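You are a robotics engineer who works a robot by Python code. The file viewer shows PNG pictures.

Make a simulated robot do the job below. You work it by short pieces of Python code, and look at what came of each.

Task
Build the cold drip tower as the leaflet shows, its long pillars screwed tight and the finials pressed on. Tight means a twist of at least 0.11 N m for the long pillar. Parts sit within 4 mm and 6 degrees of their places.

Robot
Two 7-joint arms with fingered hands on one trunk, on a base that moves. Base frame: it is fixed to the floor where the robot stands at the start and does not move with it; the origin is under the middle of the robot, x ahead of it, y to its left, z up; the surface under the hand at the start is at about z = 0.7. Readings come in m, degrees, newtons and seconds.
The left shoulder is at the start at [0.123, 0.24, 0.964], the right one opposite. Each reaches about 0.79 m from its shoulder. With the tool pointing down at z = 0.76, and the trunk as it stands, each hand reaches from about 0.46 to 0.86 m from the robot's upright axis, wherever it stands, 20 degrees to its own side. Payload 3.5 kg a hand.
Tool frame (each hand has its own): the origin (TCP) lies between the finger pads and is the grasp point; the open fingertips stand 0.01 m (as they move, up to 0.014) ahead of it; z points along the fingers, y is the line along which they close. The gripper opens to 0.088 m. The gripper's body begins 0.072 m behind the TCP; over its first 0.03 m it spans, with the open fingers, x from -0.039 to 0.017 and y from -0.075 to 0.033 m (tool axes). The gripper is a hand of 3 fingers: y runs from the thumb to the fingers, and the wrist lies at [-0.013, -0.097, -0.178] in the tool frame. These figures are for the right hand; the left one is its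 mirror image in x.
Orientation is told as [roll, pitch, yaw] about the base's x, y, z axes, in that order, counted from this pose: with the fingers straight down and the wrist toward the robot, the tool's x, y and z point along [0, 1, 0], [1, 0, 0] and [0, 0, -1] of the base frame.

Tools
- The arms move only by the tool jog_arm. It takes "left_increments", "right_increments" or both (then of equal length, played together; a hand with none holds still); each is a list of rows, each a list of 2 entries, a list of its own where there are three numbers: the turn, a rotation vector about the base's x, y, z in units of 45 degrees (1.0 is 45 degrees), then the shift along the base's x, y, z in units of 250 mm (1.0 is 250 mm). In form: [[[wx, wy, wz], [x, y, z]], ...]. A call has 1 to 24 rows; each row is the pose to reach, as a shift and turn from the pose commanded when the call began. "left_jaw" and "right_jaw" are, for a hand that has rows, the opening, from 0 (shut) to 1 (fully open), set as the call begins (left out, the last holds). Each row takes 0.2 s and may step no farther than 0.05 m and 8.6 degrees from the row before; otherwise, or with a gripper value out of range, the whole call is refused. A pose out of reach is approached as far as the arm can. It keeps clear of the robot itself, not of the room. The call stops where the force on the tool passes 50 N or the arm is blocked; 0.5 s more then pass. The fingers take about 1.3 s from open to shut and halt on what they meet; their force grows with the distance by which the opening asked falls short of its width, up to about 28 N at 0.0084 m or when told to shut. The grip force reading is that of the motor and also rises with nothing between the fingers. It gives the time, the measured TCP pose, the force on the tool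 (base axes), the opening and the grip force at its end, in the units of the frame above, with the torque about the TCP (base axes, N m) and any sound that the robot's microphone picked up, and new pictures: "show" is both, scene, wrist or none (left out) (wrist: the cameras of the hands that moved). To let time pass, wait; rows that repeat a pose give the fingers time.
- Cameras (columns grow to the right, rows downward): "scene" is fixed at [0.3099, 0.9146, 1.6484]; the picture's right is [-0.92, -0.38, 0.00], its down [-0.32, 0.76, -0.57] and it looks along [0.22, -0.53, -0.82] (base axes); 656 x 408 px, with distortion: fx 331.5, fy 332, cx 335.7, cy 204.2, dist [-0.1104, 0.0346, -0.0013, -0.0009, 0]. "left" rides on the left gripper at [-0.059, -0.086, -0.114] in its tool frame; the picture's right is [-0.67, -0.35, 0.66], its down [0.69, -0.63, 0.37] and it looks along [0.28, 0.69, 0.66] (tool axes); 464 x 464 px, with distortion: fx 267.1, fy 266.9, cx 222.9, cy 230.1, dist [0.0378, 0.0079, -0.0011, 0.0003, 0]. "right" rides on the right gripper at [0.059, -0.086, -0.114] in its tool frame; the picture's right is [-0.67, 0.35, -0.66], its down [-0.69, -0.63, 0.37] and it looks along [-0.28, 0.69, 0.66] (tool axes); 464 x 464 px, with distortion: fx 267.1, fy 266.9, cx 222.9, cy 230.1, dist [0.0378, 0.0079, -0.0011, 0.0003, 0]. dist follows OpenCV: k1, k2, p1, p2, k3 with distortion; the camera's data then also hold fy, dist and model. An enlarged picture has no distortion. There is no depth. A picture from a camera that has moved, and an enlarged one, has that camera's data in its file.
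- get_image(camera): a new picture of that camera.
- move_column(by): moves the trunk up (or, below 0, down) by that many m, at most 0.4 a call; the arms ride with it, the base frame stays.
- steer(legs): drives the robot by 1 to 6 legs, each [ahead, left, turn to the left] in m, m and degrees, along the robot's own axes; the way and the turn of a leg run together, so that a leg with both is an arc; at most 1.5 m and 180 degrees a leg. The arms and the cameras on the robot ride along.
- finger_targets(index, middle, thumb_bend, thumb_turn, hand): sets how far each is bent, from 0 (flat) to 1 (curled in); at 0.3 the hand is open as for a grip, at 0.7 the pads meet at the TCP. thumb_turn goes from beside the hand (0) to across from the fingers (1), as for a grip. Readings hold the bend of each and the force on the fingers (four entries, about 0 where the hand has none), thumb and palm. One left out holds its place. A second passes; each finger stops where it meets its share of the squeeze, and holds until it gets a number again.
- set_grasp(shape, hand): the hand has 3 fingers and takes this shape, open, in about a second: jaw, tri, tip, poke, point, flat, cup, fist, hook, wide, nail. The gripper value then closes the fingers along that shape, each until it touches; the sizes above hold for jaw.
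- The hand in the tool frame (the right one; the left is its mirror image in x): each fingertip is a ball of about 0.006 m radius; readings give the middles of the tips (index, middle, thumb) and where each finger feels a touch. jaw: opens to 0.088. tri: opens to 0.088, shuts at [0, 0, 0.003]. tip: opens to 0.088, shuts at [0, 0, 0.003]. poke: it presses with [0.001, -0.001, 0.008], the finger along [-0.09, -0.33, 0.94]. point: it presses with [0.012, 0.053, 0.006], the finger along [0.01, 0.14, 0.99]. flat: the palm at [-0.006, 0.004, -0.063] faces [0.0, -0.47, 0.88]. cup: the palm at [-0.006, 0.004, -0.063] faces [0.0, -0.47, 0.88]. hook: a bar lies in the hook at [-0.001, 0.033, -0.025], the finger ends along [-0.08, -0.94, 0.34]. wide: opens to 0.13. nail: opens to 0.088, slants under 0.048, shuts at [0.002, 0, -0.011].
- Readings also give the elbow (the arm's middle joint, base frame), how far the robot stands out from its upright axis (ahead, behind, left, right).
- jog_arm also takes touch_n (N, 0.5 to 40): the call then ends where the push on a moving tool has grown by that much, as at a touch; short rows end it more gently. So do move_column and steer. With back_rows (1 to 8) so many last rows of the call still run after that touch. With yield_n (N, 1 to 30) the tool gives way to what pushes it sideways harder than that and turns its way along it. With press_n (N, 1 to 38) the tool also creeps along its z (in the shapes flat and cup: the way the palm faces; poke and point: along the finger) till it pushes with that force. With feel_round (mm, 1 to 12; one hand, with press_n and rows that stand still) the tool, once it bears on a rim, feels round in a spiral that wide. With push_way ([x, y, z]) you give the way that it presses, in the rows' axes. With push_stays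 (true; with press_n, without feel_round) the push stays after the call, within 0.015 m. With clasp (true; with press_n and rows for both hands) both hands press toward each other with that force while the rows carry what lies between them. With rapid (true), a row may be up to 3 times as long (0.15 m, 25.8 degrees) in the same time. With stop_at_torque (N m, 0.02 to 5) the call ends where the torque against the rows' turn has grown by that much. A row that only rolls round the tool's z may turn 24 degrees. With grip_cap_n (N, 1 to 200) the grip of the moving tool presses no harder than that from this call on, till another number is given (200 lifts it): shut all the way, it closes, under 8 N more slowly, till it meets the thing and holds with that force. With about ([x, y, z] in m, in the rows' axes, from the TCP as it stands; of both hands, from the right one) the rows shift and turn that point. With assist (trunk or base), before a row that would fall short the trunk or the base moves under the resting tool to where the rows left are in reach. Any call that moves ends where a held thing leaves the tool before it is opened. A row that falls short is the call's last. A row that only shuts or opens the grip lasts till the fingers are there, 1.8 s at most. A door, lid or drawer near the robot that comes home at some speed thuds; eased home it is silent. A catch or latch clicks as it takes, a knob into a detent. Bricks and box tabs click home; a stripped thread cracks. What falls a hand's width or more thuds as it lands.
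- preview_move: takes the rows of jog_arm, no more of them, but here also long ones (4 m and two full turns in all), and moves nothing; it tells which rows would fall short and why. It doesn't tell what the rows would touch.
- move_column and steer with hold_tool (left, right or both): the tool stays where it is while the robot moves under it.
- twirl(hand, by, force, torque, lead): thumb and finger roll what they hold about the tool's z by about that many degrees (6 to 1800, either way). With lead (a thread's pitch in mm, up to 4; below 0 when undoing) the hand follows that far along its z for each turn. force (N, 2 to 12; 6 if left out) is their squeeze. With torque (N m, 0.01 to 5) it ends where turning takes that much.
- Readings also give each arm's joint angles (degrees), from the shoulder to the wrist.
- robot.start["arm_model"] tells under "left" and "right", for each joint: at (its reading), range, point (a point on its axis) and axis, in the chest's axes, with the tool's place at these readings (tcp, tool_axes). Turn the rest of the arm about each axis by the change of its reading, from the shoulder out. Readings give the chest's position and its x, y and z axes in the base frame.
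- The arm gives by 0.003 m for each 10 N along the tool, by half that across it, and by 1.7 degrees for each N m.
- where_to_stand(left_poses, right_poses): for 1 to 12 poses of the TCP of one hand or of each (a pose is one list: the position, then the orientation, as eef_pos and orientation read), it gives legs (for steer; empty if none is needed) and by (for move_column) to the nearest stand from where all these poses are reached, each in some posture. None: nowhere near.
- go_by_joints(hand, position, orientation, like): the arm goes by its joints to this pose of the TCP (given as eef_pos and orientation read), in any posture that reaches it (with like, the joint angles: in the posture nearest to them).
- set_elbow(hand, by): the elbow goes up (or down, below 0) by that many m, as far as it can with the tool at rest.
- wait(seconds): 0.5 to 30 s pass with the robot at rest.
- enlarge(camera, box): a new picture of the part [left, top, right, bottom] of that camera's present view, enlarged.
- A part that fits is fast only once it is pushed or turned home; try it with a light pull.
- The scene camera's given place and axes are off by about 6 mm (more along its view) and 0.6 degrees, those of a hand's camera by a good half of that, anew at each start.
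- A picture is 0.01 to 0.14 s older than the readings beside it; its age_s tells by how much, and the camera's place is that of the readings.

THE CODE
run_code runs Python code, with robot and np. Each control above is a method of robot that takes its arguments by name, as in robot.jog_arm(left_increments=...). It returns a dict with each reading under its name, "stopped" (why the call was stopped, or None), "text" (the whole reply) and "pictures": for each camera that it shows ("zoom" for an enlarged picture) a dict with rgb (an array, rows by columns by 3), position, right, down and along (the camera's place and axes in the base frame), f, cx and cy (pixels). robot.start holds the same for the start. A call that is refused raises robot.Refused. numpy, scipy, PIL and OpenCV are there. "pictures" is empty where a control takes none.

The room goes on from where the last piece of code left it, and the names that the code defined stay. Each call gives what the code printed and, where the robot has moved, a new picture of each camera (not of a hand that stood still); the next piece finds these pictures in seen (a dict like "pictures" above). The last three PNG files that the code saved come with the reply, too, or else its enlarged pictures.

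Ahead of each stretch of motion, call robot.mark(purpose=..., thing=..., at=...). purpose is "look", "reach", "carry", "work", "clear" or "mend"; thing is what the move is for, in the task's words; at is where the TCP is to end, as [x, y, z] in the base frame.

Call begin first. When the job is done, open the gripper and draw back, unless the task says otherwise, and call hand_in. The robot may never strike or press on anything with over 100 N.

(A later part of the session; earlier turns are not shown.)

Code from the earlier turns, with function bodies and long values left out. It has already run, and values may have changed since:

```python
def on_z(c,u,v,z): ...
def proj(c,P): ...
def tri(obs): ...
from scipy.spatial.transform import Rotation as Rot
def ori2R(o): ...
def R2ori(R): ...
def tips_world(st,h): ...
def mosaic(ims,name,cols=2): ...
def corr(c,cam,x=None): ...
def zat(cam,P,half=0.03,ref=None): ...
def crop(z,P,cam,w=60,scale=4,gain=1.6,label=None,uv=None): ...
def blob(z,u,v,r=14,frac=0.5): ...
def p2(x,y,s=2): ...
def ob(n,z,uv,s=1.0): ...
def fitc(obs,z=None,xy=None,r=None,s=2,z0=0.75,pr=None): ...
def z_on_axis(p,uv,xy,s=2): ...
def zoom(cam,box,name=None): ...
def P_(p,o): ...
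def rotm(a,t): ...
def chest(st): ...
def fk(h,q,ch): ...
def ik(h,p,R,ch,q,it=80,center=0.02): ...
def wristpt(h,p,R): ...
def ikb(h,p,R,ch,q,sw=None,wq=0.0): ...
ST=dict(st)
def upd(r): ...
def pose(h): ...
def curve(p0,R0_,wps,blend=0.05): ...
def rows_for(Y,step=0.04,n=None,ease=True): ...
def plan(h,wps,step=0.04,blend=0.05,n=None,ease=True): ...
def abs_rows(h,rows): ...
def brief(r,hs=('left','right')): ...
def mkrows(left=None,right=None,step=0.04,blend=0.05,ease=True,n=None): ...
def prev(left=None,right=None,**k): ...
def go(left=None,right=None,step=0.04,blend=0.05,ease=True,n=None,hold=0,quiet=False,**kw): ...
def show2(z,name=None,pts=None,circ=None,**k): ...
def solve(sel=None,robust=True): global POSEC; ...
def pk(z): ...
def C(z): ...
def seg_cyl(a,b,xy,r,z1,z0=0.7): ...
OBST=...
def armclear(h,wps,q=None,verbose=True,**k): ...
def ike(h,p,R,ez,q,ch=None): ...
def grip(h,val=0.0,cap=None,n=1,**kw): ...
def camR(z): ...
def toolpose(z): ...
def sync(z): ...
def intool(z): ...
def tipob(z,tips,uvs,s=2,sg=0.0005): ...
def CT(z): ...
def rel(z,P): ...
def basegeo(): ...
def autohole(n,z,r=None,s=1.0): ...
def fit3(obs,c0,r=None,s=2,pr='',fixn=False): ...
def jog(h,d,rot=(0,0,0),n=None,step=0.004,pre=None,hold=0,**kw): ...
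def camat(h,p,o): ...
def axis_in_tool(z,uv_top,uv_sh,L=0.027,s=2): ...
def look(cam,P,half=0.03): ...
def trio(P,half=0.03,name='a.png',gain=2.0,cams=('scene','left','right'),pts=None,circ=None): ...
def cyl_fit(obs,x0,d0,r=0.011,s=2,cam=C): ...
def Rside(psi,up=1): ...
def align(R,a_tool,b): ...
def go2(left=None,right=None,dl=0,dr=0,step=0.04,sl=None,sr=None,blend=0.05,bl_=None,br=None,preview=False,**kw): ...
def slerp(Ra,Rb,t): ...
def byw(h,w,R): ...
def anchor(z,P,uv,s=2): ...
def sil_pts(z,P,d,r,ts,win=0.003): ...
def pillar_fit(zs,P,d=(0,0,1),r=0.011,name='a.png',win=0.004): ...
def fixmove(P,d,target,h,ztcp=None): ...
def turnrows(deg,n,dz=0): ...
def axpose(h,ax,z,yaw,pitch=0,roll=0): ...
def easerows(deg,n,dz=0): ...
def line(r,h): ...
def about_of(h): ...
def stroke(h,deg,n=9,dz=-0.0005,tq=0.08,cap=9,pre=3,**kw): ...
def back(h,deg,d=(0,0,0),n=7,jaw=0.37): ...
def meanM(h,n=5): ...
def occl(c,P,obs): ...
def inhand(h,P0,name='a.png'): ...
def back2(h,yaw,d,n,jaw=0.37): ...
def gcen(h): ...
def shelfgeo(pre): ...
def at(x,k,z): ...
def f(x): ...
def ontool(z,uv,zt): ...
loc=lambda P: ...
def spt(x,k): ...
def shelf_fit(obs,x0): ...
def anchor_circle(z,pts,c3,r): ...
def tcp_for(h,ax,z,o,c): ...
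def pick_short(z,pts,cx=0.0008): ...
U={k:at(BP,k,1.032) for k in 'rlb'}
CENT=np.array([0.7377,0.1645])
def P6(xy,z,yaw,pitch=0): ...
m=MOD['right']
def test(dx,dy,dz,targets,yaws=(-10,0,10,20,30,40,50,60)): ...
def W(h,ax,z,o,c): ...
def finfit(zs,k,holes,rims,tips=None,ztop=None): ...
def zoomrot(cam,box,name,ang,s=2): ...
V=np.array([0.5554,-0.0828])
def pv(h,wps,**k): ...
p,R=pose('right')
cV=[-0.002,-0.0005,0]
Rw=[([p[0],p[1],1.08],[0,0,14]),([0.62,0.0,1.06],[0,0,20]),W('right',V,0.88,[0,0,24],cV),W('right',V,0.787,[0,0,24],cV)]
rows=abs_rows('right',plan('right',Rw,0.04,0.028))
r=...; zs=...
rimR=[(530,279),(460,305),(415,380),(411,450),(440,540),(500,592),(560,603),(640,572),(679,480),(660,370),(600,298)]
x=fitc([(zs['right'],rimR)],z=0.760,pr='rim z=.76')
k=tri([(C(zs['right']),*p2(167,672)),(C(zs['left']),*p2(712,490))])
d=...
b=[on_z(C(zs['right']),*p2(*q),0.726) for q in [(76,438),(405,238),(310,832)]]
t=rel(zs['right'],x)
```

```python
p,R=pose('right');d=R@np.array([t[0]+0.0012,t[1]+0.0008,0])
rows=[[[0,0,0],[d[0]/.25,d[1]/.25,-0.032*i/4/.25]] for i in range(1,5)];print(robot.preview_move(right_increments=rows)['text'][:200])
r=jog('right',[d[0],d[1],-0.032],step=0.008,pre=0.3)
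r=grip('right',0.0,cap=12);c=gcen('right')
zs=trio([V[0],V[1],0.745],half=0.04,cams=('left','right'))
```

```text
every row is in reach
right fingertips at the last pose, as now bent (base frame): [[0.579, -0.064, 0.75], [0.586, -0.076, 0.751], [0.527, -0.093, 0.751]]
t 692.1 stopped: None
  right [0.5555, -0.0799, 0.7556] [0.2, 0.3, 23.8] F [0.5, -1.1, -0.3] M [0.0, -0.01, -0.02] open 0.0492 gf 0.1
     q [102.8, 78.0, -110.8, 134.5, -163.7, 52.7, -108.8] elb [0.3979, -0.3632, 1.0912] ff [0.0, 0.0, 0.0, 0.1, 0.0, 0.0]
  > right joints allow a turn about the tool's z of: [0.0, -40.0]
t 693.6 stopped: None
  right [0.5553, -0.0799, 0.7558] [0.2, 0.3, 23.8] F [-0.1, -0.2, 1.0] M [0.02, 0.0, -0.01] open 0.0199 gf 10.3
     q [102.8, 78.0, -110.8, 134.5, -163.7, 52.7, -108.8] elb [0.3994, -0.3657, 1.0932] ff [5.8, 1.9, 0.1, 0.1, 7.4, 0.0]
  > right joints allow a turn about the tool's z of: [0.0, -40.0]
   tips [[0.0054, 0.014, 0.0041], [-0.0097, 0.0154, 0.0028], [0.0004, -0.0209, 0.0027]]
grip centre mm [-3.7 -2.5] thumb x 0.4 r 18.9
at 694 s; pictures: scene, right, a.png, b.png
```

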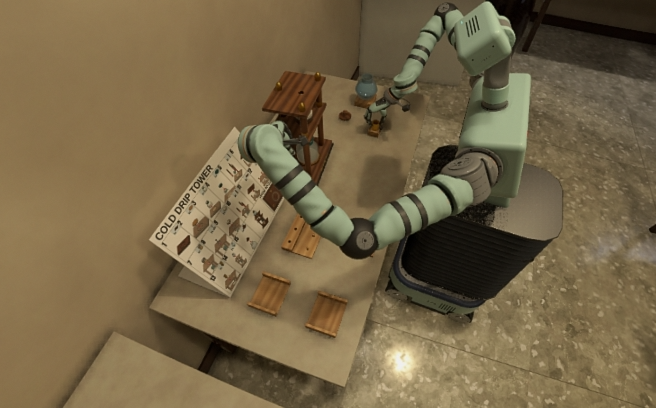

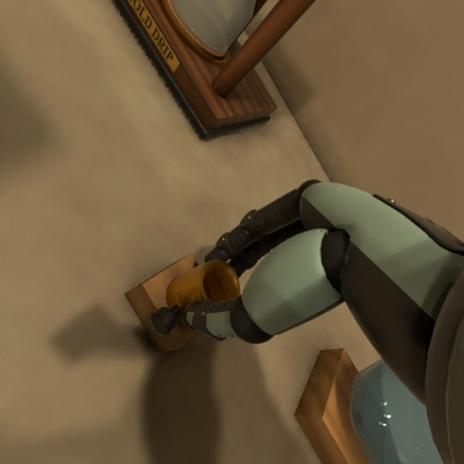

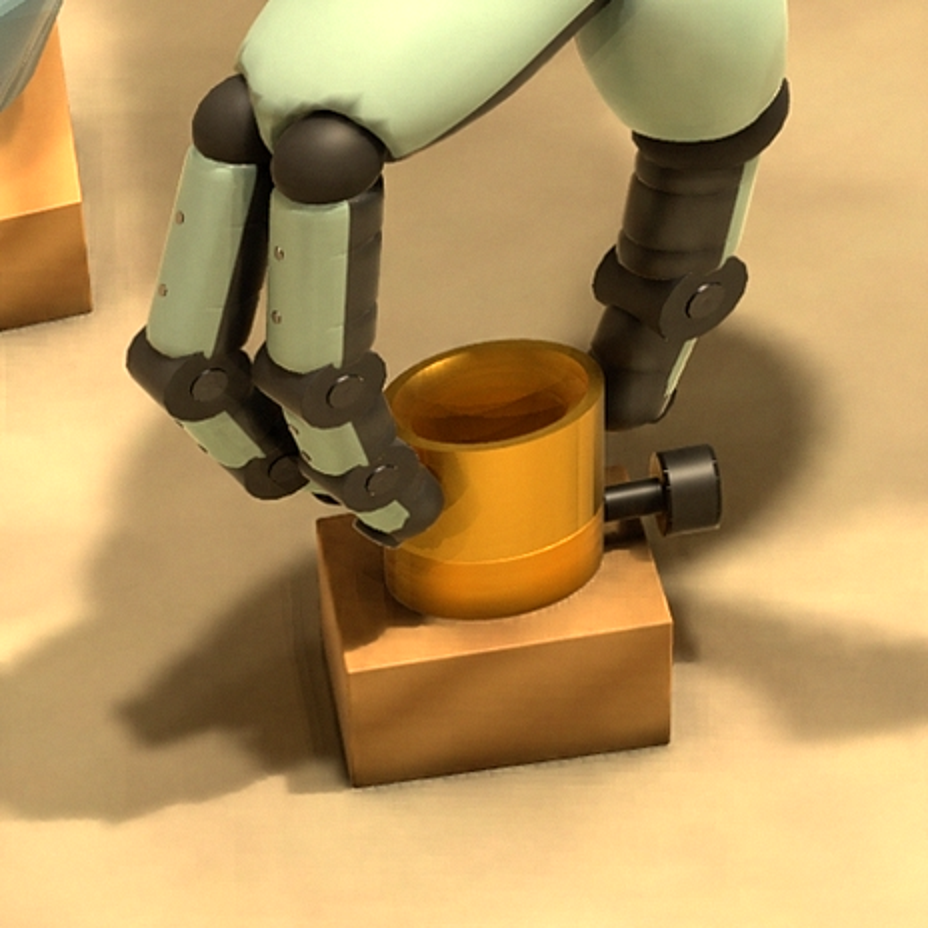

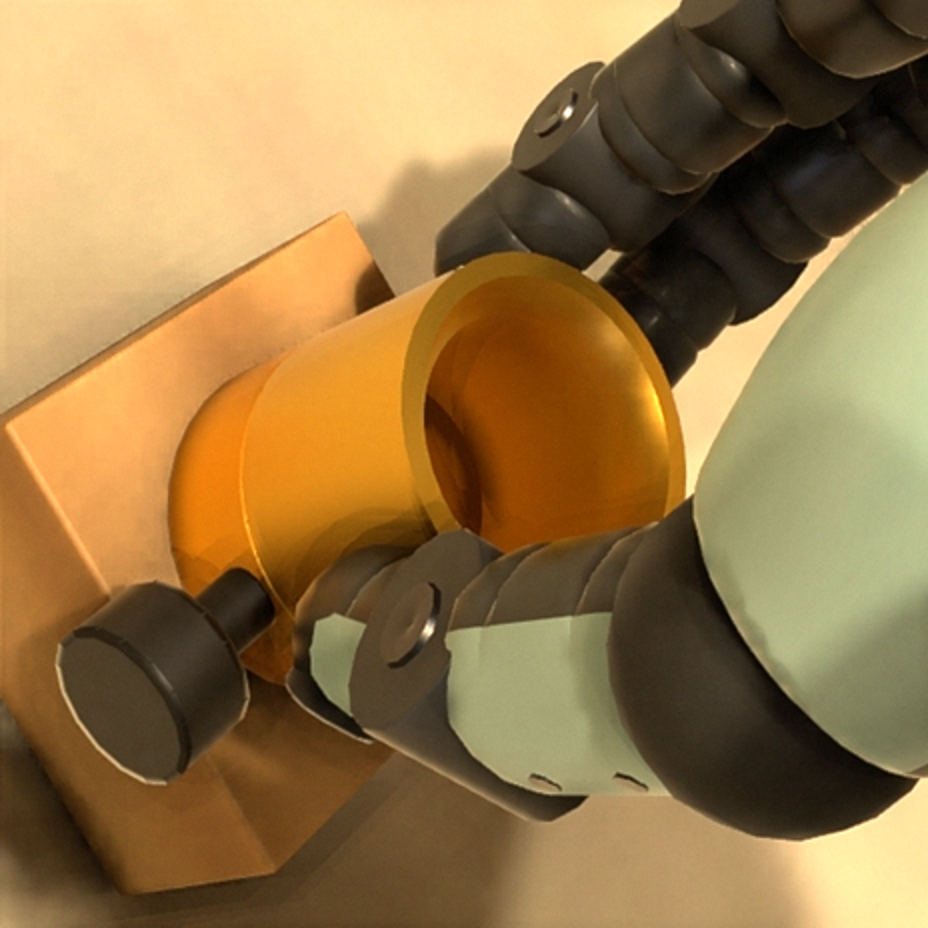

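```python
pl,Rl=pose('left');c=camat('left',pl+[0,0,0.1],Rl)
print([proj(c,P)[0].round(0) for P in ([0.7377,0.1645,1.02],[0.7377,0.1645,1.06],[0.7377,0.1645,1.15],[0.7377,0.1645,1.2],[0.654,-0.259,0.82],[0.70,-0.1266,0.72])])
robot.mark(purpose='carry',thing='valve',at=[CENT[0],CENT[1],1.05])
r=jog('right',[0,0,0.036],step=0.009,hold=2);print(r['right_mean force'])
zs=trio([V[0],V[1],0.765],half=0.045,cams=('left','right'))
```

```text
[array([265., 195.]), array([255., 172.]), array([226., 107.]), array([205.,  59.]), array([360., 143.]), array([344., 207.])]
t 695.0 stopped: None
  right [0.5555, -0.0803, 0.7909] [0.2, 0.3, 23.8] F [-0.2, -0.3, -0.9] M [0.0, 0.01, -0.02] open 0.0187 gf 12.1
     q [108.8, 81.5, -110.3, 137.0, -155.4, 53.2, -113.7] elb [0.3875, -0.366, 1.1133] ff [9.6, 3.0, 0.0, 0.0, 12.7, 0.0]
  > right joints allow a turn about the tool's z of: [350.0, -30.0]
[-0.21, 0.27, -0.82]
at 695 s; pictures: scene, right, a.png, b.png
```

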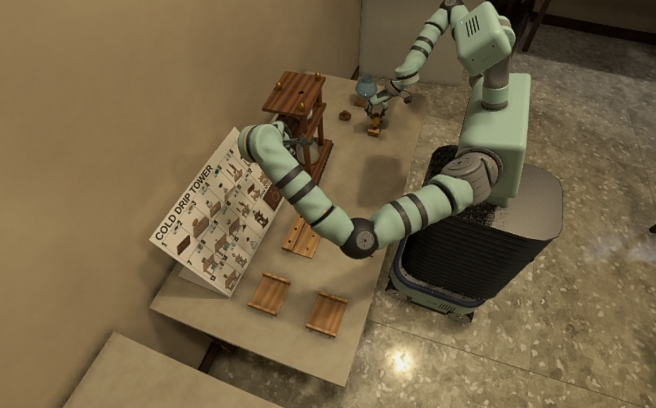

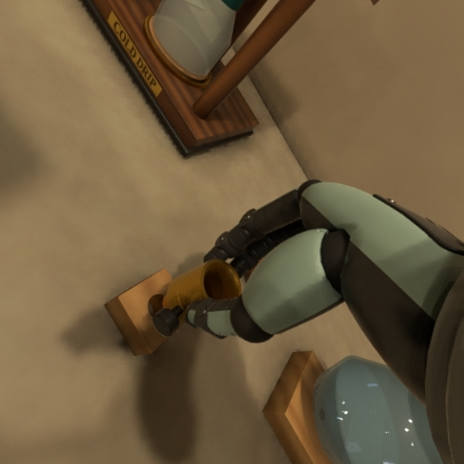

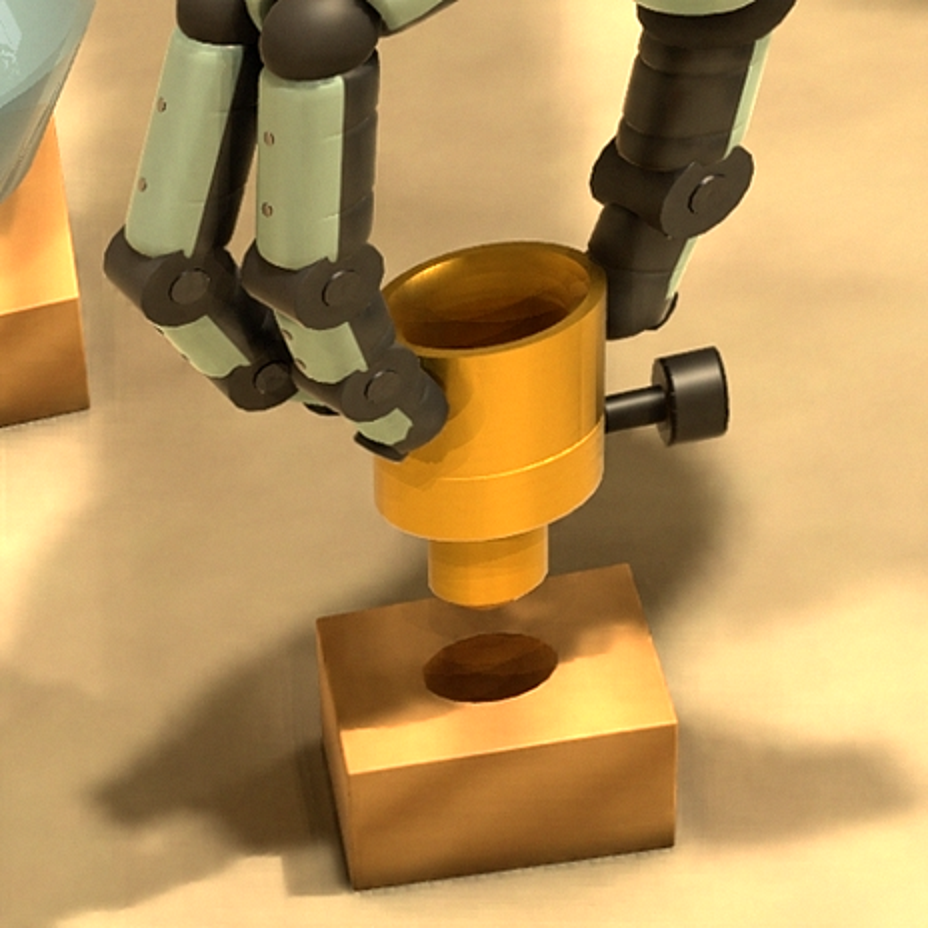

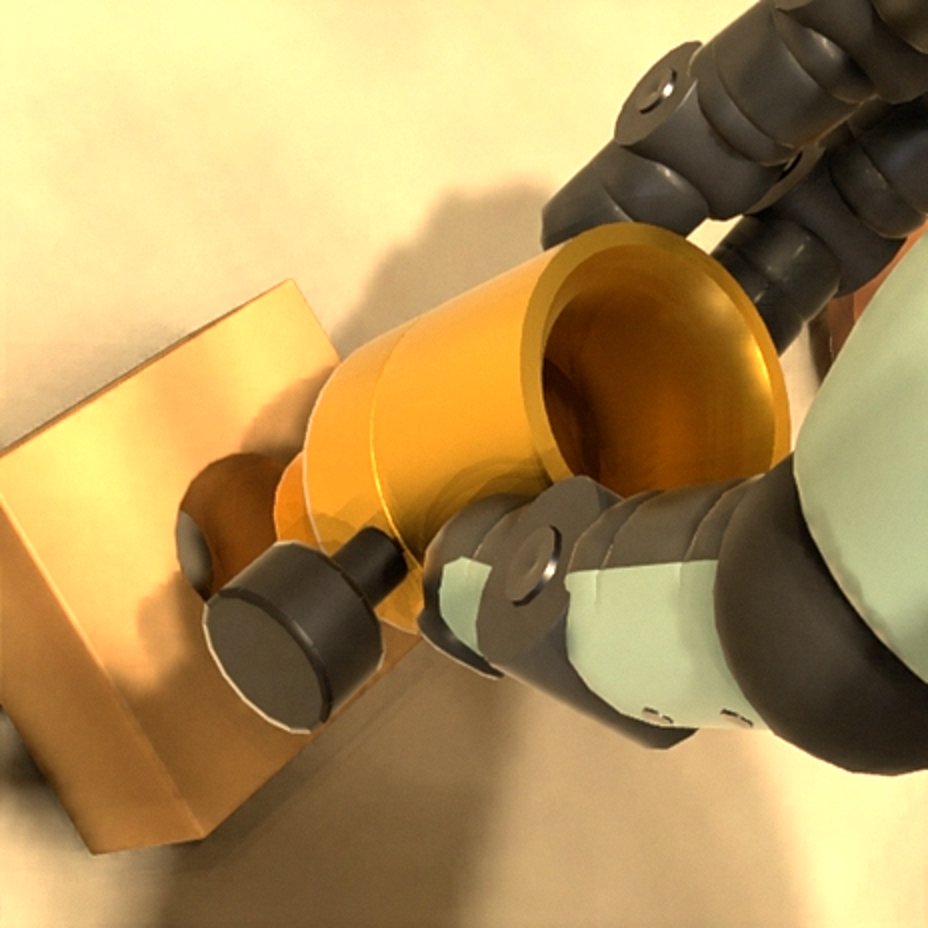

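```python
xv=fitc([(zs['right'],[(635,223),(570,240),(528,310),(520,380),(545,465),(790,430),(775,335),(720,262)])],r=0.0149,z0=0.795,pr='rim');tv=rel(zs['right'],xv);print(tv)
r=upd(robot.move_column(by=0.1));brief(r);print(chest(ST))
p,R=pose('right');cV=[tv[0],tv[1],0]
Rw=[([0.575,-0.03,1.02],[0,0,26]),([0.63,0.10,1.112],[0,0,28.2]),W('right',CENT,1.110,[0,0,28.2],cV),W('right',CENT,1.078,[0,0,28.2],cV)]
armclear('right',Rw);r=go2(right=Rw,sr=0.033,br=0.03,preview=True)
rows=abs_rows('right',plan('right',Rw,0.033,0.03));print(np.array([a for a,b in rows]).round(3))
```

```text
rim [ 0.5533 -0.0824  0.7969  0.0149] rms mm 0.23
[-0.0012 -0.0026 -0.0069]
t 696.8 stopped: None
  left [0.6606, 0.384, 1.1272] [-20.0, -10.0, -49.9] F [0.3, -0.1, 0.5] M [0.0, 0.01, 0.01] open 0.0348 gf 0.0
     q [71.7, 63.1, -25.1, 66.8, 145.4, -106.1, 10.2] elb [0.3744, 0.549, 1.1455] ff [0.1, 0.2, 0.0, 0.0, 0.0, 0.1]
  right [0.5548, -0.0811, 0.8888] [0.2, 0.2, 23.8] F [-0.2, 0.4, -1.4] M [-0.01, 0.0, 0.01] open 0.0188 gf 11.3
     q [78.8, 74.7, -86.2, 125.9, -149.8, 56.3, -130.0] elb [0.3512, -0.3732, 1.1704] ff [10.5, 3.5, 0.0, 0.0, 13.0, 0.0]
(array([0.104 , 0.1012, 1.1503]), array([[ 0.99  , -0.0017,  0.1408],
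       [ 0.0016,  1.    ,  0.0005],
       [-0.1408, -0.0003,  0.99  ]]))
right end q [ 118.   21.  -98.   49.  -90.   60. -171.] elbow [ 0.446 -0.084  1.261] err 0.9 close: {}
16 every row is in reach
right fingertips at the last pose, as now bent (base frame): [[0.749, 0.179, 1.076], [0.757, 0.166, 1.077], [0.722, 0.158, 1.076]]
[[ 0.557 -0.075  0.905]
 [ 0.562 -0.064  0.934]
 [ 0.566 -0.052  0.963]
 [ 0.571 -0.041  0.992]
 [ 0.577 -0.026  1.019]
 [ 0.586 -0.004  1.039]
 [ 0.596  0.021  1.056]
 [ 0.607  0.045  1.073]
 [ 0.617  0.069  1.09 ]
 [ 0.63   0.093  1.106]
 [ 0.653  0.114  1.112]
 [ 0.68   0.13   1.111]
 [ 0.707  0.147  1.111]
 [ 0.733  0.163  1.108]
 [ 0.739  0.167  1.089]
 [ 0.739  0.167  1.078]]
at 697 s; pictures: scene, right, left
```

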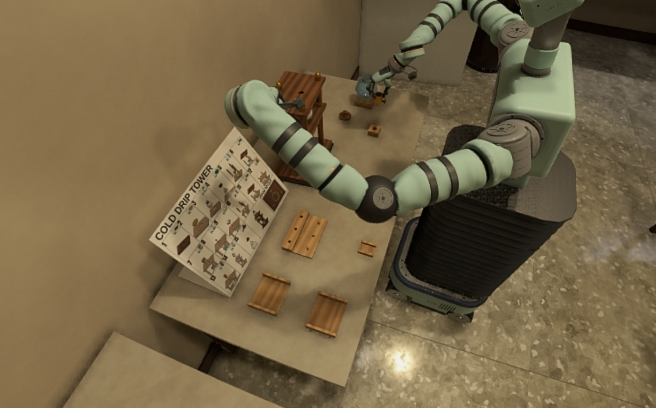

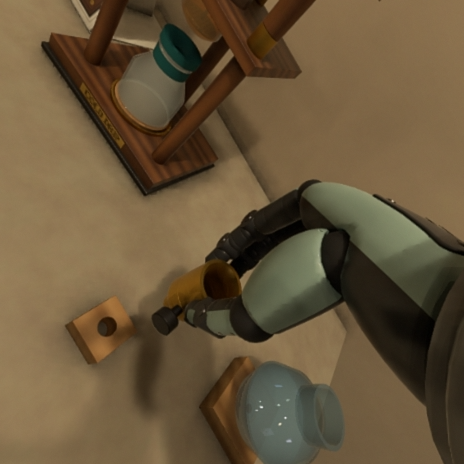

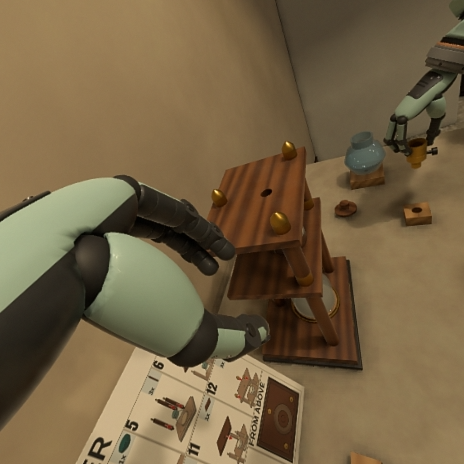

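```python
ch0=chest(ST);print({k:v for k,v in ST.items() if 'base' in k or 'stand' in k or 'column' in k or 'travel' in k})
def test2(dx,dy,dyaw,targets,yaws=(-30,-20,-10,0,10,20,28)):
    b=np.array([0.089,0.103,0]);Rz=Rot.from_euler('z',dyaw,degrees=True).as_matrix()
    ch=(b+Rz@(ch0[0]-b)+[dx,dy,0],Rz@ch0[1])
    for nm,xy,z in targets:
        out=[]
        for yaw in yaws:
            q,e,ea,pts=ikb('right',[xy[0],xy[1],z],ori2R([0,0,yaw]),ch,np.radians([110,50,-100,90,-115,50,-140]),np.radians(-100),0.0005)
            mg=np.degrees(np.minimum(q-m['lo'],m['hi']-q));sw=np.linalg.norm(pts[5]-pts[1])
            out.append(f"{yaw}:"+(f"{mg.min():.0f}(j{mg.argmin()+1},{sw:.2f})" if e<0.001 and ea<0.5 else '--'))
        print('  ',nm.ljust(9),' '.join(o.ljust(16) for o in out))
TG=[('valve hi',CENT,1.11),('valve on',CENT,1.05),('globe',(0.654,-0.259),0.82),('globe hi',CENT,1.19),('globe on',CENT,1.14),('lid',(0.70,-0.1266),0.728),('lid hi',CENT,1.21)]
for d in [(0,0,0),(0,0.1,0),(0,0.15,0),(0,0.1,10),(0,0.06,15),(0,0,20)]:
    print(d);test2(*d,TG)
```

```text
{'trunk travel left (down, up)': [-0.228, 0.227], 'stands out': [0.623, 0.26, 0.522, 0.544]}
(0, 0, 0)
   valve hi  -30:--           -20:18(j4,0.59)  -10:29(j7,0.58)  0:25(j7,0.57)    10:17(j7,0.56)   20:7(j7,0.56)    28:--           
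   valve on  -30:--           -20:29(j2,0.58)  -10:34(j2,0.57)  0:34(j7,0.56)    10:26(j7,0.55)   20:15(j7,0.55)   28:4(j7,0.55)   
   globe     -30:12(j5,0.44)  -20:14(j5,0.44)  -10:18(j5,0.44)  0:26(j5,0.45)    10:31(j7,0.46)   20:1(j7,0.47)    28:--           
   globe hi  -30:--           -20:--           -10:--           0:1(j7,0.59)     10:1(j7,0.58)    20:--            28:--           
   globe on  -30:--           -20:--           -10:22(j7,0.58)  0:19(j7,0.58)    10:12(j7,0.57)   20:2(j7,0.57)    28:--           
   lid       -30:10(j5,0.52)  -20:10(j5,0.51)  -10:11(j5,0.51)  0:15(j5,0.51)    10:23(j5,0.51)   20:31(j7,0.52)   28:2(j7,0.53)   
   lid hi    -30:--           -20:--           -10:--           0:--             10:--            20:--            28:--           
(0, 0.1, 0)
   valve hi  -30:43(j5,0.55)  -20:42(j7,0.54)  -10:37(j7,0.53)  0:30(j7,0.53)    10:20(j7,0.52)   20:8(j7,0.53)    28:--           
   valve on  -30:40(j5,0.54)  -20:42(j5,0.53)  -10:44(j7,0.52)  0:38(j7,0.52)    10:28(j7,0.51)   20:16(j7,0.52)   28:4(j7,0.52)   
   globe     -30:23(j5,0.47)  -20:28(j5,0.47)  -10:39(j5,0.48)  0:17(j7,0.49)    10:--            20:--            28:--           
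   globe hi  -30:30(j7,0.57)  -20:28(j7,0.56)  -10:24(j7,0.56)  0:17(j7,0.55)    10:8(j7,0.55)    20:--            28:--           
   globe on  -30:40(j7,0.56)  -20:37(j7,0.55)  -10:32(j7,0.54)  0:25(j7,0.53)    10:16(j7,0.53)   20:4(j7,0.53)    28:--           
   lid       -30:14(j5,0.52)  -20:15(j5,0.51)  -10:19(j5,0.52)  0:27(j5,0.52)    10:28(j7,0.53)   20:--            28:--           
   lid hi    -30:24(j7,0.58)  -20:24(j7,0.57)  -10:19(j7,0.56)  0:13(j7,0.56)    10:4(j7,0.56)    20:--            28:--           
(0, 0.15, 0)
   valve hi  -30:42(j5,0.53)  -20:42(j7,0.52)  -10:36(j7,0.52)  0:28(j7,0.51)    10:18(j7,0.51)   20:5(j7,0.51)    28:--           
   valve on  -30:38(j5,0.52)  -20:41(j5,0.51)  -10:44(j7,0.51)  0:36(j7,0.50)    10:26(j7,0.50)   20:13(j7,0.50)   28:1(j7,0.51)   
   globe     -30:32(j5,0.49)  -20:42(j5,0.50)  -10:22(j7,0.50)  0:--             10:--            20:--            28:1(j5,0.55)   
   globe hi  -30:33(j7,0.56)  -20:29(j7,0.55)  -10:24(j7,0.54)  0:16(j7,0.54)    10:6(j7,0.54)    20:--            28:--           
   globe on  -30:42(j7,0.54)  -20:38(j7,0.53)  -10:32(j7,0.52)  0:24(j7,0.52)    10:14(j7,0.52)   20:1(j7,0.52)    28:--           
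   lid       -30:18(j5,0.52)  -20:21(j5,0.52)  -10:28(j5,0.53)  0:38(j7,0.53)    10:1(j7,0.54)    20:--            28:--           
   lid hi    -30:29(j7,0.56)  -20:26(j7,0.55)  -10:20(j7,0.55)  0:12(j7,0.54)    10:3(j7,0.54)    20:--            28:--           
(0, 0.1, 10)
   valve hi  -30:37(j5,0.51)  -20:40(j5,0.50)  -10:43(j5,0.49)  0:37(j7,0.49)    10:28(j7,0.48)   20:17(j7,0.48)   28:6(j7,0.49)   
   valve on  -30:33(j5,0.50)  -20:35(j5,0.49)  -10:38(j5,0.48)  0:42(j5,0.47)    10:36(j7,0.47)   20:25(j7,0.47)   28:14(j7,0.48)  
   globe     -30:19(j5,0.44)  -20:22(j5,0.45)  -10:31(j5,0.45)  0:29(j7,0.46)    10:--            20:--            28:1(j5,0.50)   
   globe hi  -30:39(j5,0.53)  -20:36(j7,0.52)  -10:31(j7,0.52)  0:25(j7,0.51)    10:16(j7,0.51)   20:5(j7,0.51)    28:--           
   globe on  -30:38(j5,0.52)  -20:41(j5,0.51)  -10:39(j7,0.50)  0:32(j7,0.49)    10:24(j7,0.49)   20:13(j7,0.49)   28:2(j7,0.50)   
   lid       -30:8(j5,0.48)   -20:7(j5,0.48)   -10:8(j5,0.48)   0:12(j5,0.49)    10:24(j5,0.50)   20:9(j7,0.51)    28:1(j5,0.52)   
   lid hi    -30:36(j7,0.54)  -20:33(j7,0.53)  -10:28(j7,0.52)  0:21(j7,0.52)    10:13(j7,0.52)   20:2(j7,0.52)    28:--           
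(0, 0.06, 15)
   valve hi  -30:35(j5,0.51)  -20:38(j5,0.50)  -10:41(j5,0.49)  0:40(j7,0.48)    10:32(j7,0.48)   20:22(j7,0.48)   28:12(j7,0.48)  
   valve on  -30:32(j5,0.50)  -20:34(j5,0.49)  -10:36(j5,0.48)  0:39(j5,0.47)    10:40(j7,0.47)   20:30(j7,0.47)   28:20(j7,0.47)  
   globe     -30:12(j5,0.42)  -20:13(j5,0.42)  -10:16(j5,0.42)  0:27(j5,0.43)    10:18(j7,0.45)   20:--            28:--           
   globe hi  -30:36(j5,0.53)  -20:38(j7,0.52)  -10:34(j7,0.51)  0:28(j7,0.51)    10:20(j7,0.50)   20:10(j7,0.50)   28:1(j7,0.50)   
   globe on  -30:36(j5,0.52)  -20:39(j5,0.50)  -10:42(j7,0.49)  0:36(j7,0.49)    10:28(j7,0.48)   20:18(j7,0.48)   28:8(j7,0.49)   
   lid       -30:4(j5,0.46)   -20:2(j5,0.46)   -10:2(j5,0.46)   0:3(j5,0.47)     10:6(j5,0.47)    20:20(j5,0.48)   28:5(j7,0.49)   
   lid hi    -30:36(j5,0.54)  -20:35(j7,0.53)  -10:31(j7,0.52)  0:25(j7,0.51)    10:17(j7,0.51)   20:7(j7,0.51)    28:--           
(0, 0, 20)
   valve hi  -30:33(j5,0.52)  -20:36(j5,0.51)  -10:39(j5,0.49)  0:43(j7,0.49)    10:36(j7,0.48)   20:27(j7,0.48)   28:18(j7,0.48)  
   valve on  -30:31(j5,0.51)  -20:33(j5,0.49)  -10:35(j5,0.48)  0:38(j5,0.48)    10:42(j5,0.47)   20:35(j7,0.47)   28:26(j7,0.47)  
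   globe     -30:5(j5,0.38)   -20:4(j5,0.38)   -10:4(j5,0.39)   0:7(j5,0.40)     10:14(j5,0.41)   20:27(j7,0.42)   28:--           
   globe hi  -30:34(j5,0.54)  -20:39(j5,0.53)  -10:36(j7,0.52)  0:31(j7,0.51)    10:24(j7,0.51)   20:15(j7,0.51)   28:7(j7,0.51)   
   globe on  -30:34(j5,0.53)  -20:38(j5,0.51)  -10:41(j5,0.50)  0:39(j7,0.49)    10:32(j7,0.49)   20:23(j7,0.49)   28:14(j7,0.49)  
   lid       -30:1(j5,0.45)   -20:1(j5,0.45)   -10:--           0:--             10:1(j5,0.45)    20:1(j5,0.46)    28:8(j5,0.46)   
   lid hi    -30:34(j5,0.55)  -20:36(j7,0.54)  -10:33(j7,0.53)  0:28(j7,0.52)    10:21(j7,0.52)   20:12(j7,0.51)   28:3(j7,0.51)
at 697 s; pictures: none, as the robot has not moved
```

```python
r=upd(robot.steer(legs=[[0,0.10,0]]));brief(r);print(r['text'][-600:])
p,R=pose('right')
Rw=[([0.58,0.06,1.03],[0,0,26]),([0.63,0.125,1.112],[0,0,27]),W('right',CENT,1.108,[0,0,28.2],cV),W('right',CENT,1.078,[0,0,28.2],cV)]
armclear('right',Rw);r=go2(right=Rw+[W('right',CENT,1.048,[0,0,29],cV)],sr=0.033,br=0.03,preview=True)
rows=abs_rows('right',plan('right',Rw,0.033,0.03));print(np.array([a for a,b in rows]).round(3))
```

```text
t 698.6 stopped: None
  left [0.6589, 0.4858, 1.1288] [-20.1, -10.1, -49.9] F [0.4, 0.0, -0.1] M [-0.03, 0.01, -0.01] open 0.0348 gf 0.1
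     q [71.8, 63.2, -25.1, 66.9, 145.6, -106.2, 10.4] elb [0.3769, 0.6495, 1.147] ff [0.0, 0.0, 0.0, 0.0, 0.1, 0.0]
  right [0.5541, 0.0188, 0.8916] [0.0, 0.0, 23.8] F [0.4, -0.1, -0.9] M [0.01, 0.03, 0.03] open 0.0188 gf 11.9
     q [78.9, 74.9, -86.2, 126.1, -149.9, 56.4, -129.9] elb [0.3482, -0.2714, 1.1717] ff [10.4, 3.4, 0.1, 0.0, 12.9, 0.1]
r forces: [10.4, 3.4, 0.1, 0.0, 12.9, 0.1]
right_fingertips: [[0.005, 0.0134, 0.0038], [-0.01, 0.0148, 0.0035], [0.0001, -0.0205, 0.0029]]
right_touch: [[0.0038, 0.011, 0.0035], [-0.0067, 0.011, 0.0036], [-0.0003, -0.0157, 0.0023]]
right_joint angles: [78.9, 74.9, -86.2, 126.1, -149.9, 56.4, -129.9]
right_elbow: [0.3482, -0.2714, 1.1717]
trunk travel left (down, up): [-0.227, 0.227]
robot x, y, heading: [0.0891, 0.1986, -0.0]
stands out: [0.622, 0.261, 0.523, 0.543]
chest position: [0.1043, 0.1995, 1.151]
chest axes: [[0.9901, 0.0015, -0.1405], [-0.0017, 1.0, -0.0007], [0.1405, 0.001, 0.9901]]
right end q [ 116.   39. -100.   66.  -90.   56. -171.] elbow [ 0.441 -0.076  1.278] err 0.5 close: {}
15 every row is in reach
right fingertips at the last pose, as now bent (base frame): [[0.75, 0.179, 1.043], [0.758, 0.166, 1.043], [0.722, 0.158, 1.043]]
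[[0.557 0.023 0.907]
 [0.562 0.032 0.934]
 [0.567 0.04  0.962]
 [0.572 0.048 0.99 ]
 [0.578 0.057 1.017]
 [0.588 0.07  1.042]
 [0.6   0.086 1.063]
 [0.613 0.102 1.084]
 [0.628 0.119 1.103]
 [0.651 0.133 1.111]
 [0.679 0.144 1.11 ]
 [0.706 0.154 1.109]
 [0.733 0.164 1.106]
 [0.739 0.167 1.088]
 [0.739 0.167 1.078]]
at 699 s; pictures: scene, right, left
```

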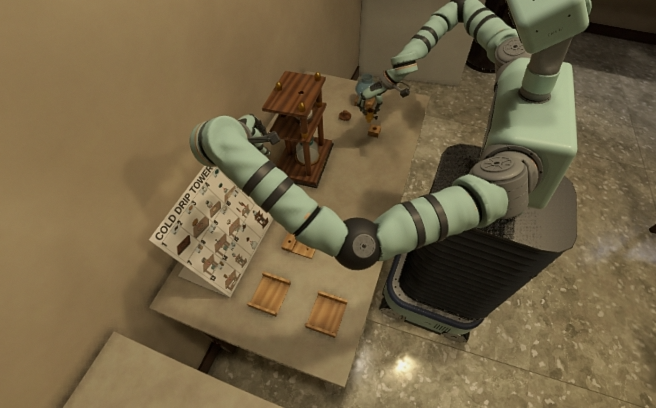

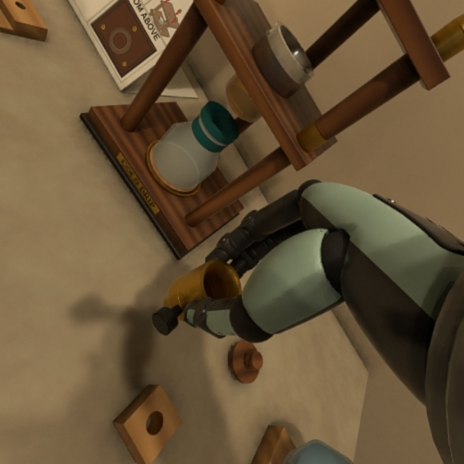

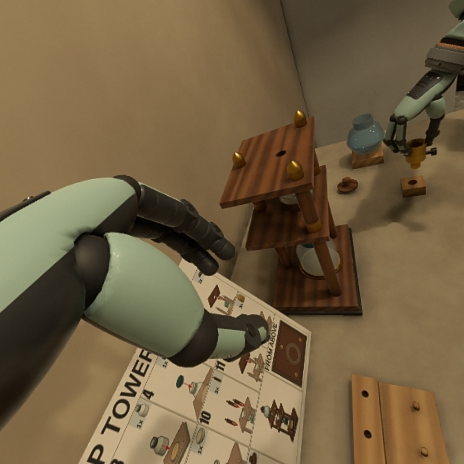

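```python
r=go2(right=Rw,sr=0.033,br=0.03)
zs=trio([CENT[0],CENT[1],1.045],half=0.05)
```

```text
t 702.7 stopped: None
  right [0.741, 0.1679, 1.0773] [0.0, -0.1, 28.1] F [0.5, -0.5, -1.0] M [0.01, 0.02, -0.01] open 0.0193 gf 11.8
     q [117.2, 40.2, -98.8, 67.7, -91.6, 56.5, -170.0] elb [0.4389, -0.0778, 1.2776] ff [10.5, 3.8, 0.1, 0.1, 13.3, 0.1]
  > right joints allow a turn about the tool's z of: [80.0, 0.0]
at 703 s; pictures: scene, right, a.png, b.png, c.png
```

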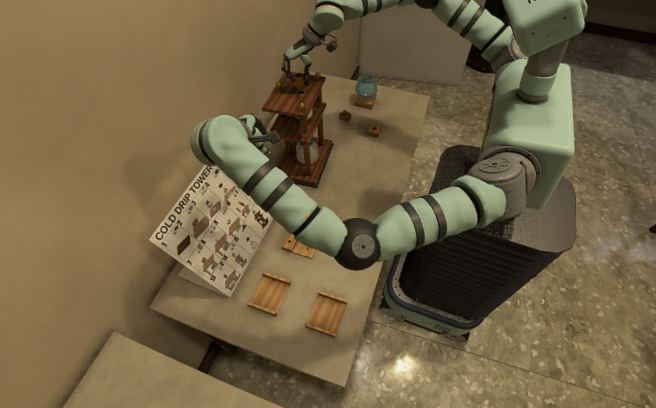

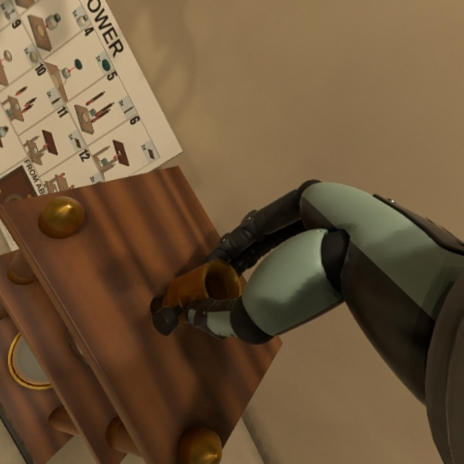

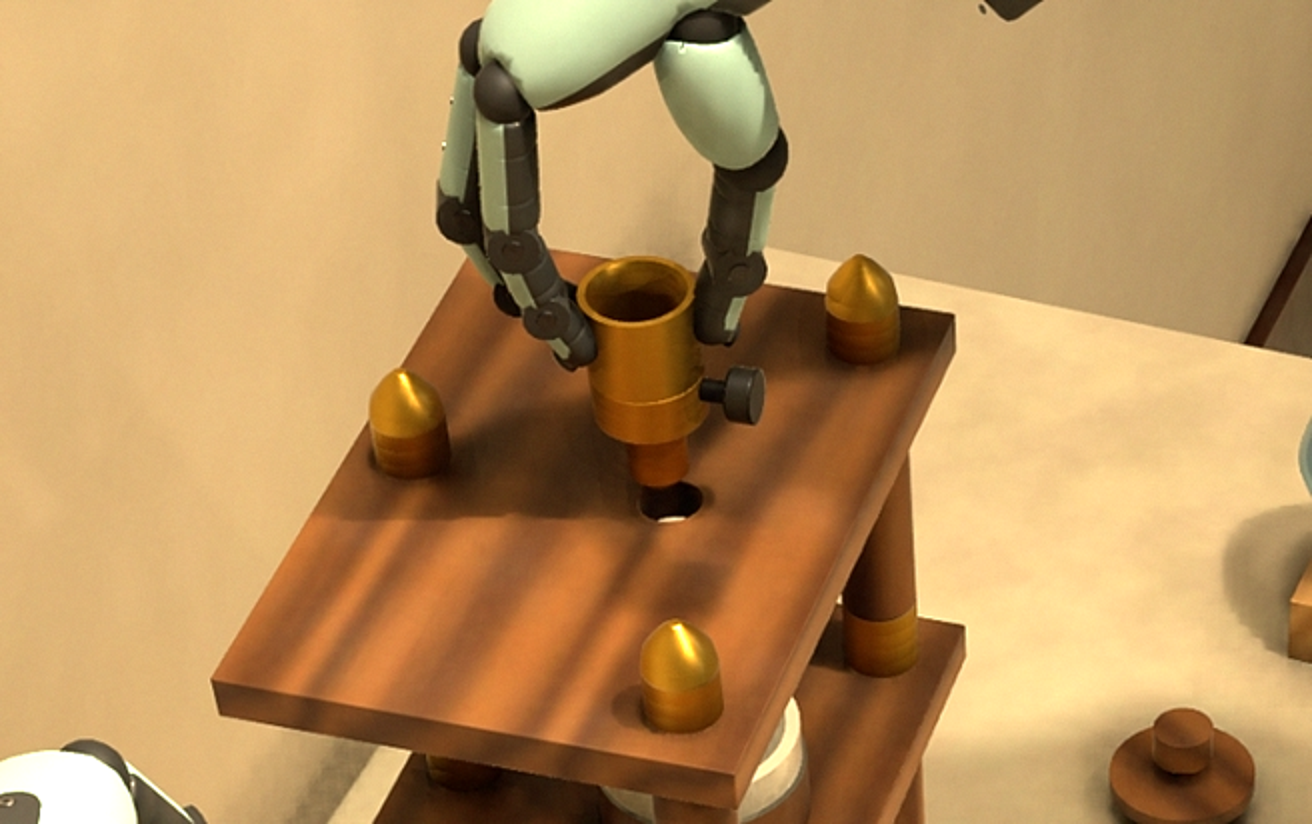

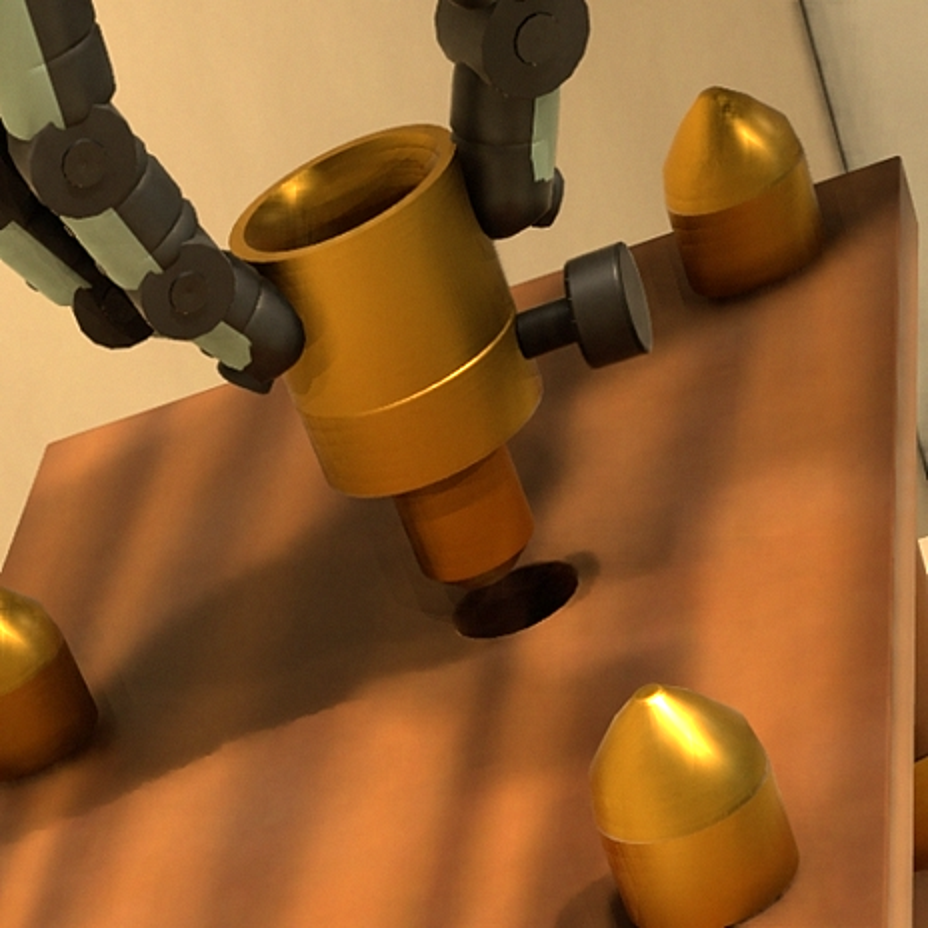

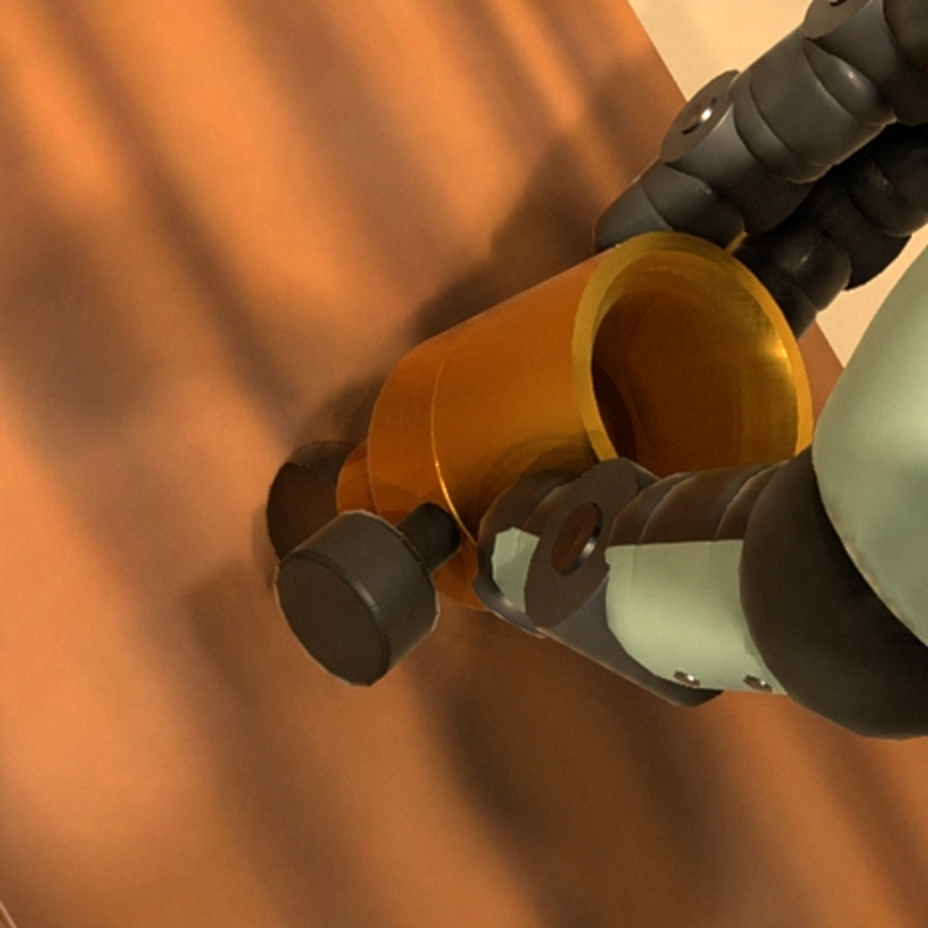

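```python
H=np.array([CENT[0],CENT[1],1.020])
print(anchor(zs['scene'],H,(671,501))*1000,anchor(zs['left'],H,(516,599))*1000)
anchor_circle(zs['right'],[(267,500),(275,478),(295,452),(325,440),(350,443),(271,538),(281,561)],H,0.009)
top=fitc([(zs['right'],[(665,232),(610,252),(580,305),(573,370),(597,452),(812,420),(795,345),(745,268)]),(zs['left'],[(230,243),(260,197),(330,153),(410,125),(450,132),(440,175),(380,222),(300,256),(255,261)]),(zs['scene'],[(578,293),(600,263),(640,255),(685,268),(695,290),(670,318),(630,325),(590,312)])],r=0.0149,z0=1.083,pr='top')
bot=fitc([(zs['right'],[(410,352),(385,382),(370,430),(370,480)]),(zs['left'],[(332,488),(360,497),(410,492),(470,467),(520,432),(541,402)]),(zs['scene'],[(600,428),(620,441),(655,445),(690,434),(705,417)])],r=0.0149,z0=1.05,pr='cup bottom')
st=fitc([(zs['right'],[(352,453),(340,475),(337,500)]),(zs['left'],[(424,575),(450,584),(490,573),(520,553),(535,530)]),(zs['scene'],[(634,478),(648,487),(668,486),(686,476)])],r=0.008,z0=1.035,pr='stub')
print((top[:3]-H)*1000,(bot[:3]-H)*1000,(st[:3]-H)*1000)
kk=tri([(C(zs['right']),*p2(332,617)),(C(zs['left']),*p2(636,299)),(C(zs['scene']),*p2(757,396))]);print(kk)
ax=bot[:3]+(top[:3]-bot[:3])*0.25;d=kk[0]-ax;print('knob yaw',np.degrees(np.arctan2(-d[1],-d[0])),d)
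cs=[on_z(C(zs['scene']),*p2(*q),1.020) for q in [(212,680),(735,775),(954,313)]];print(cs)
print('shelf yaw',np.degrees(np.arctan2(*(cs[0]-cs[1])[[1,0]])),np.degrees(np.arctan2(*(cs[1]-cs[2])[[1,0]]))-90)
for c,nm in zip(zs,'abc'): show2(zs[c],nm+'.png',circ=[(top[:3],0.0149),(bot[:3],0.0149),(st[:3],0.008),(H,0.009)],gain=2.0)
```

```text
[ 0.6147  0.4775 -0.1478] [ 0.0226  1.4087 -2.5171]
right anchored [0.4 0.3 0.2]
top [0.7412 0.1631 1.0805 0.0149] rms mm 0.69
cup bottom [0.7408 0.1634 1.0463 0.0149] rms mm 0.31
stub [0.7359 0.1746 1.0351 0.008 ] rms mm 2.15
[ 3.5224 -1.3515 60.5029] [ 3.1029 -1.1365 26.312 ] [-1.8472 10.0784 15.0688]
(array([0.7114, 0.1598, 1.0554]), [0.0003125005937947456, 0.0005915877860285782, 0.0007181407570839093])
knob yaw 6.8593639328015295 [-0.0295 -0.0035  0.0005]
[array([0.8143, 0.2726, 1.02  ]), array([0.6752, 0.2555, 1.02  ]), array([0.7003, 0.0601, 1.02  ])]
shelf yaw 7.007039666287066 7.339972219649553
at 703 s; pictures: a.png, b.png, c.png
```

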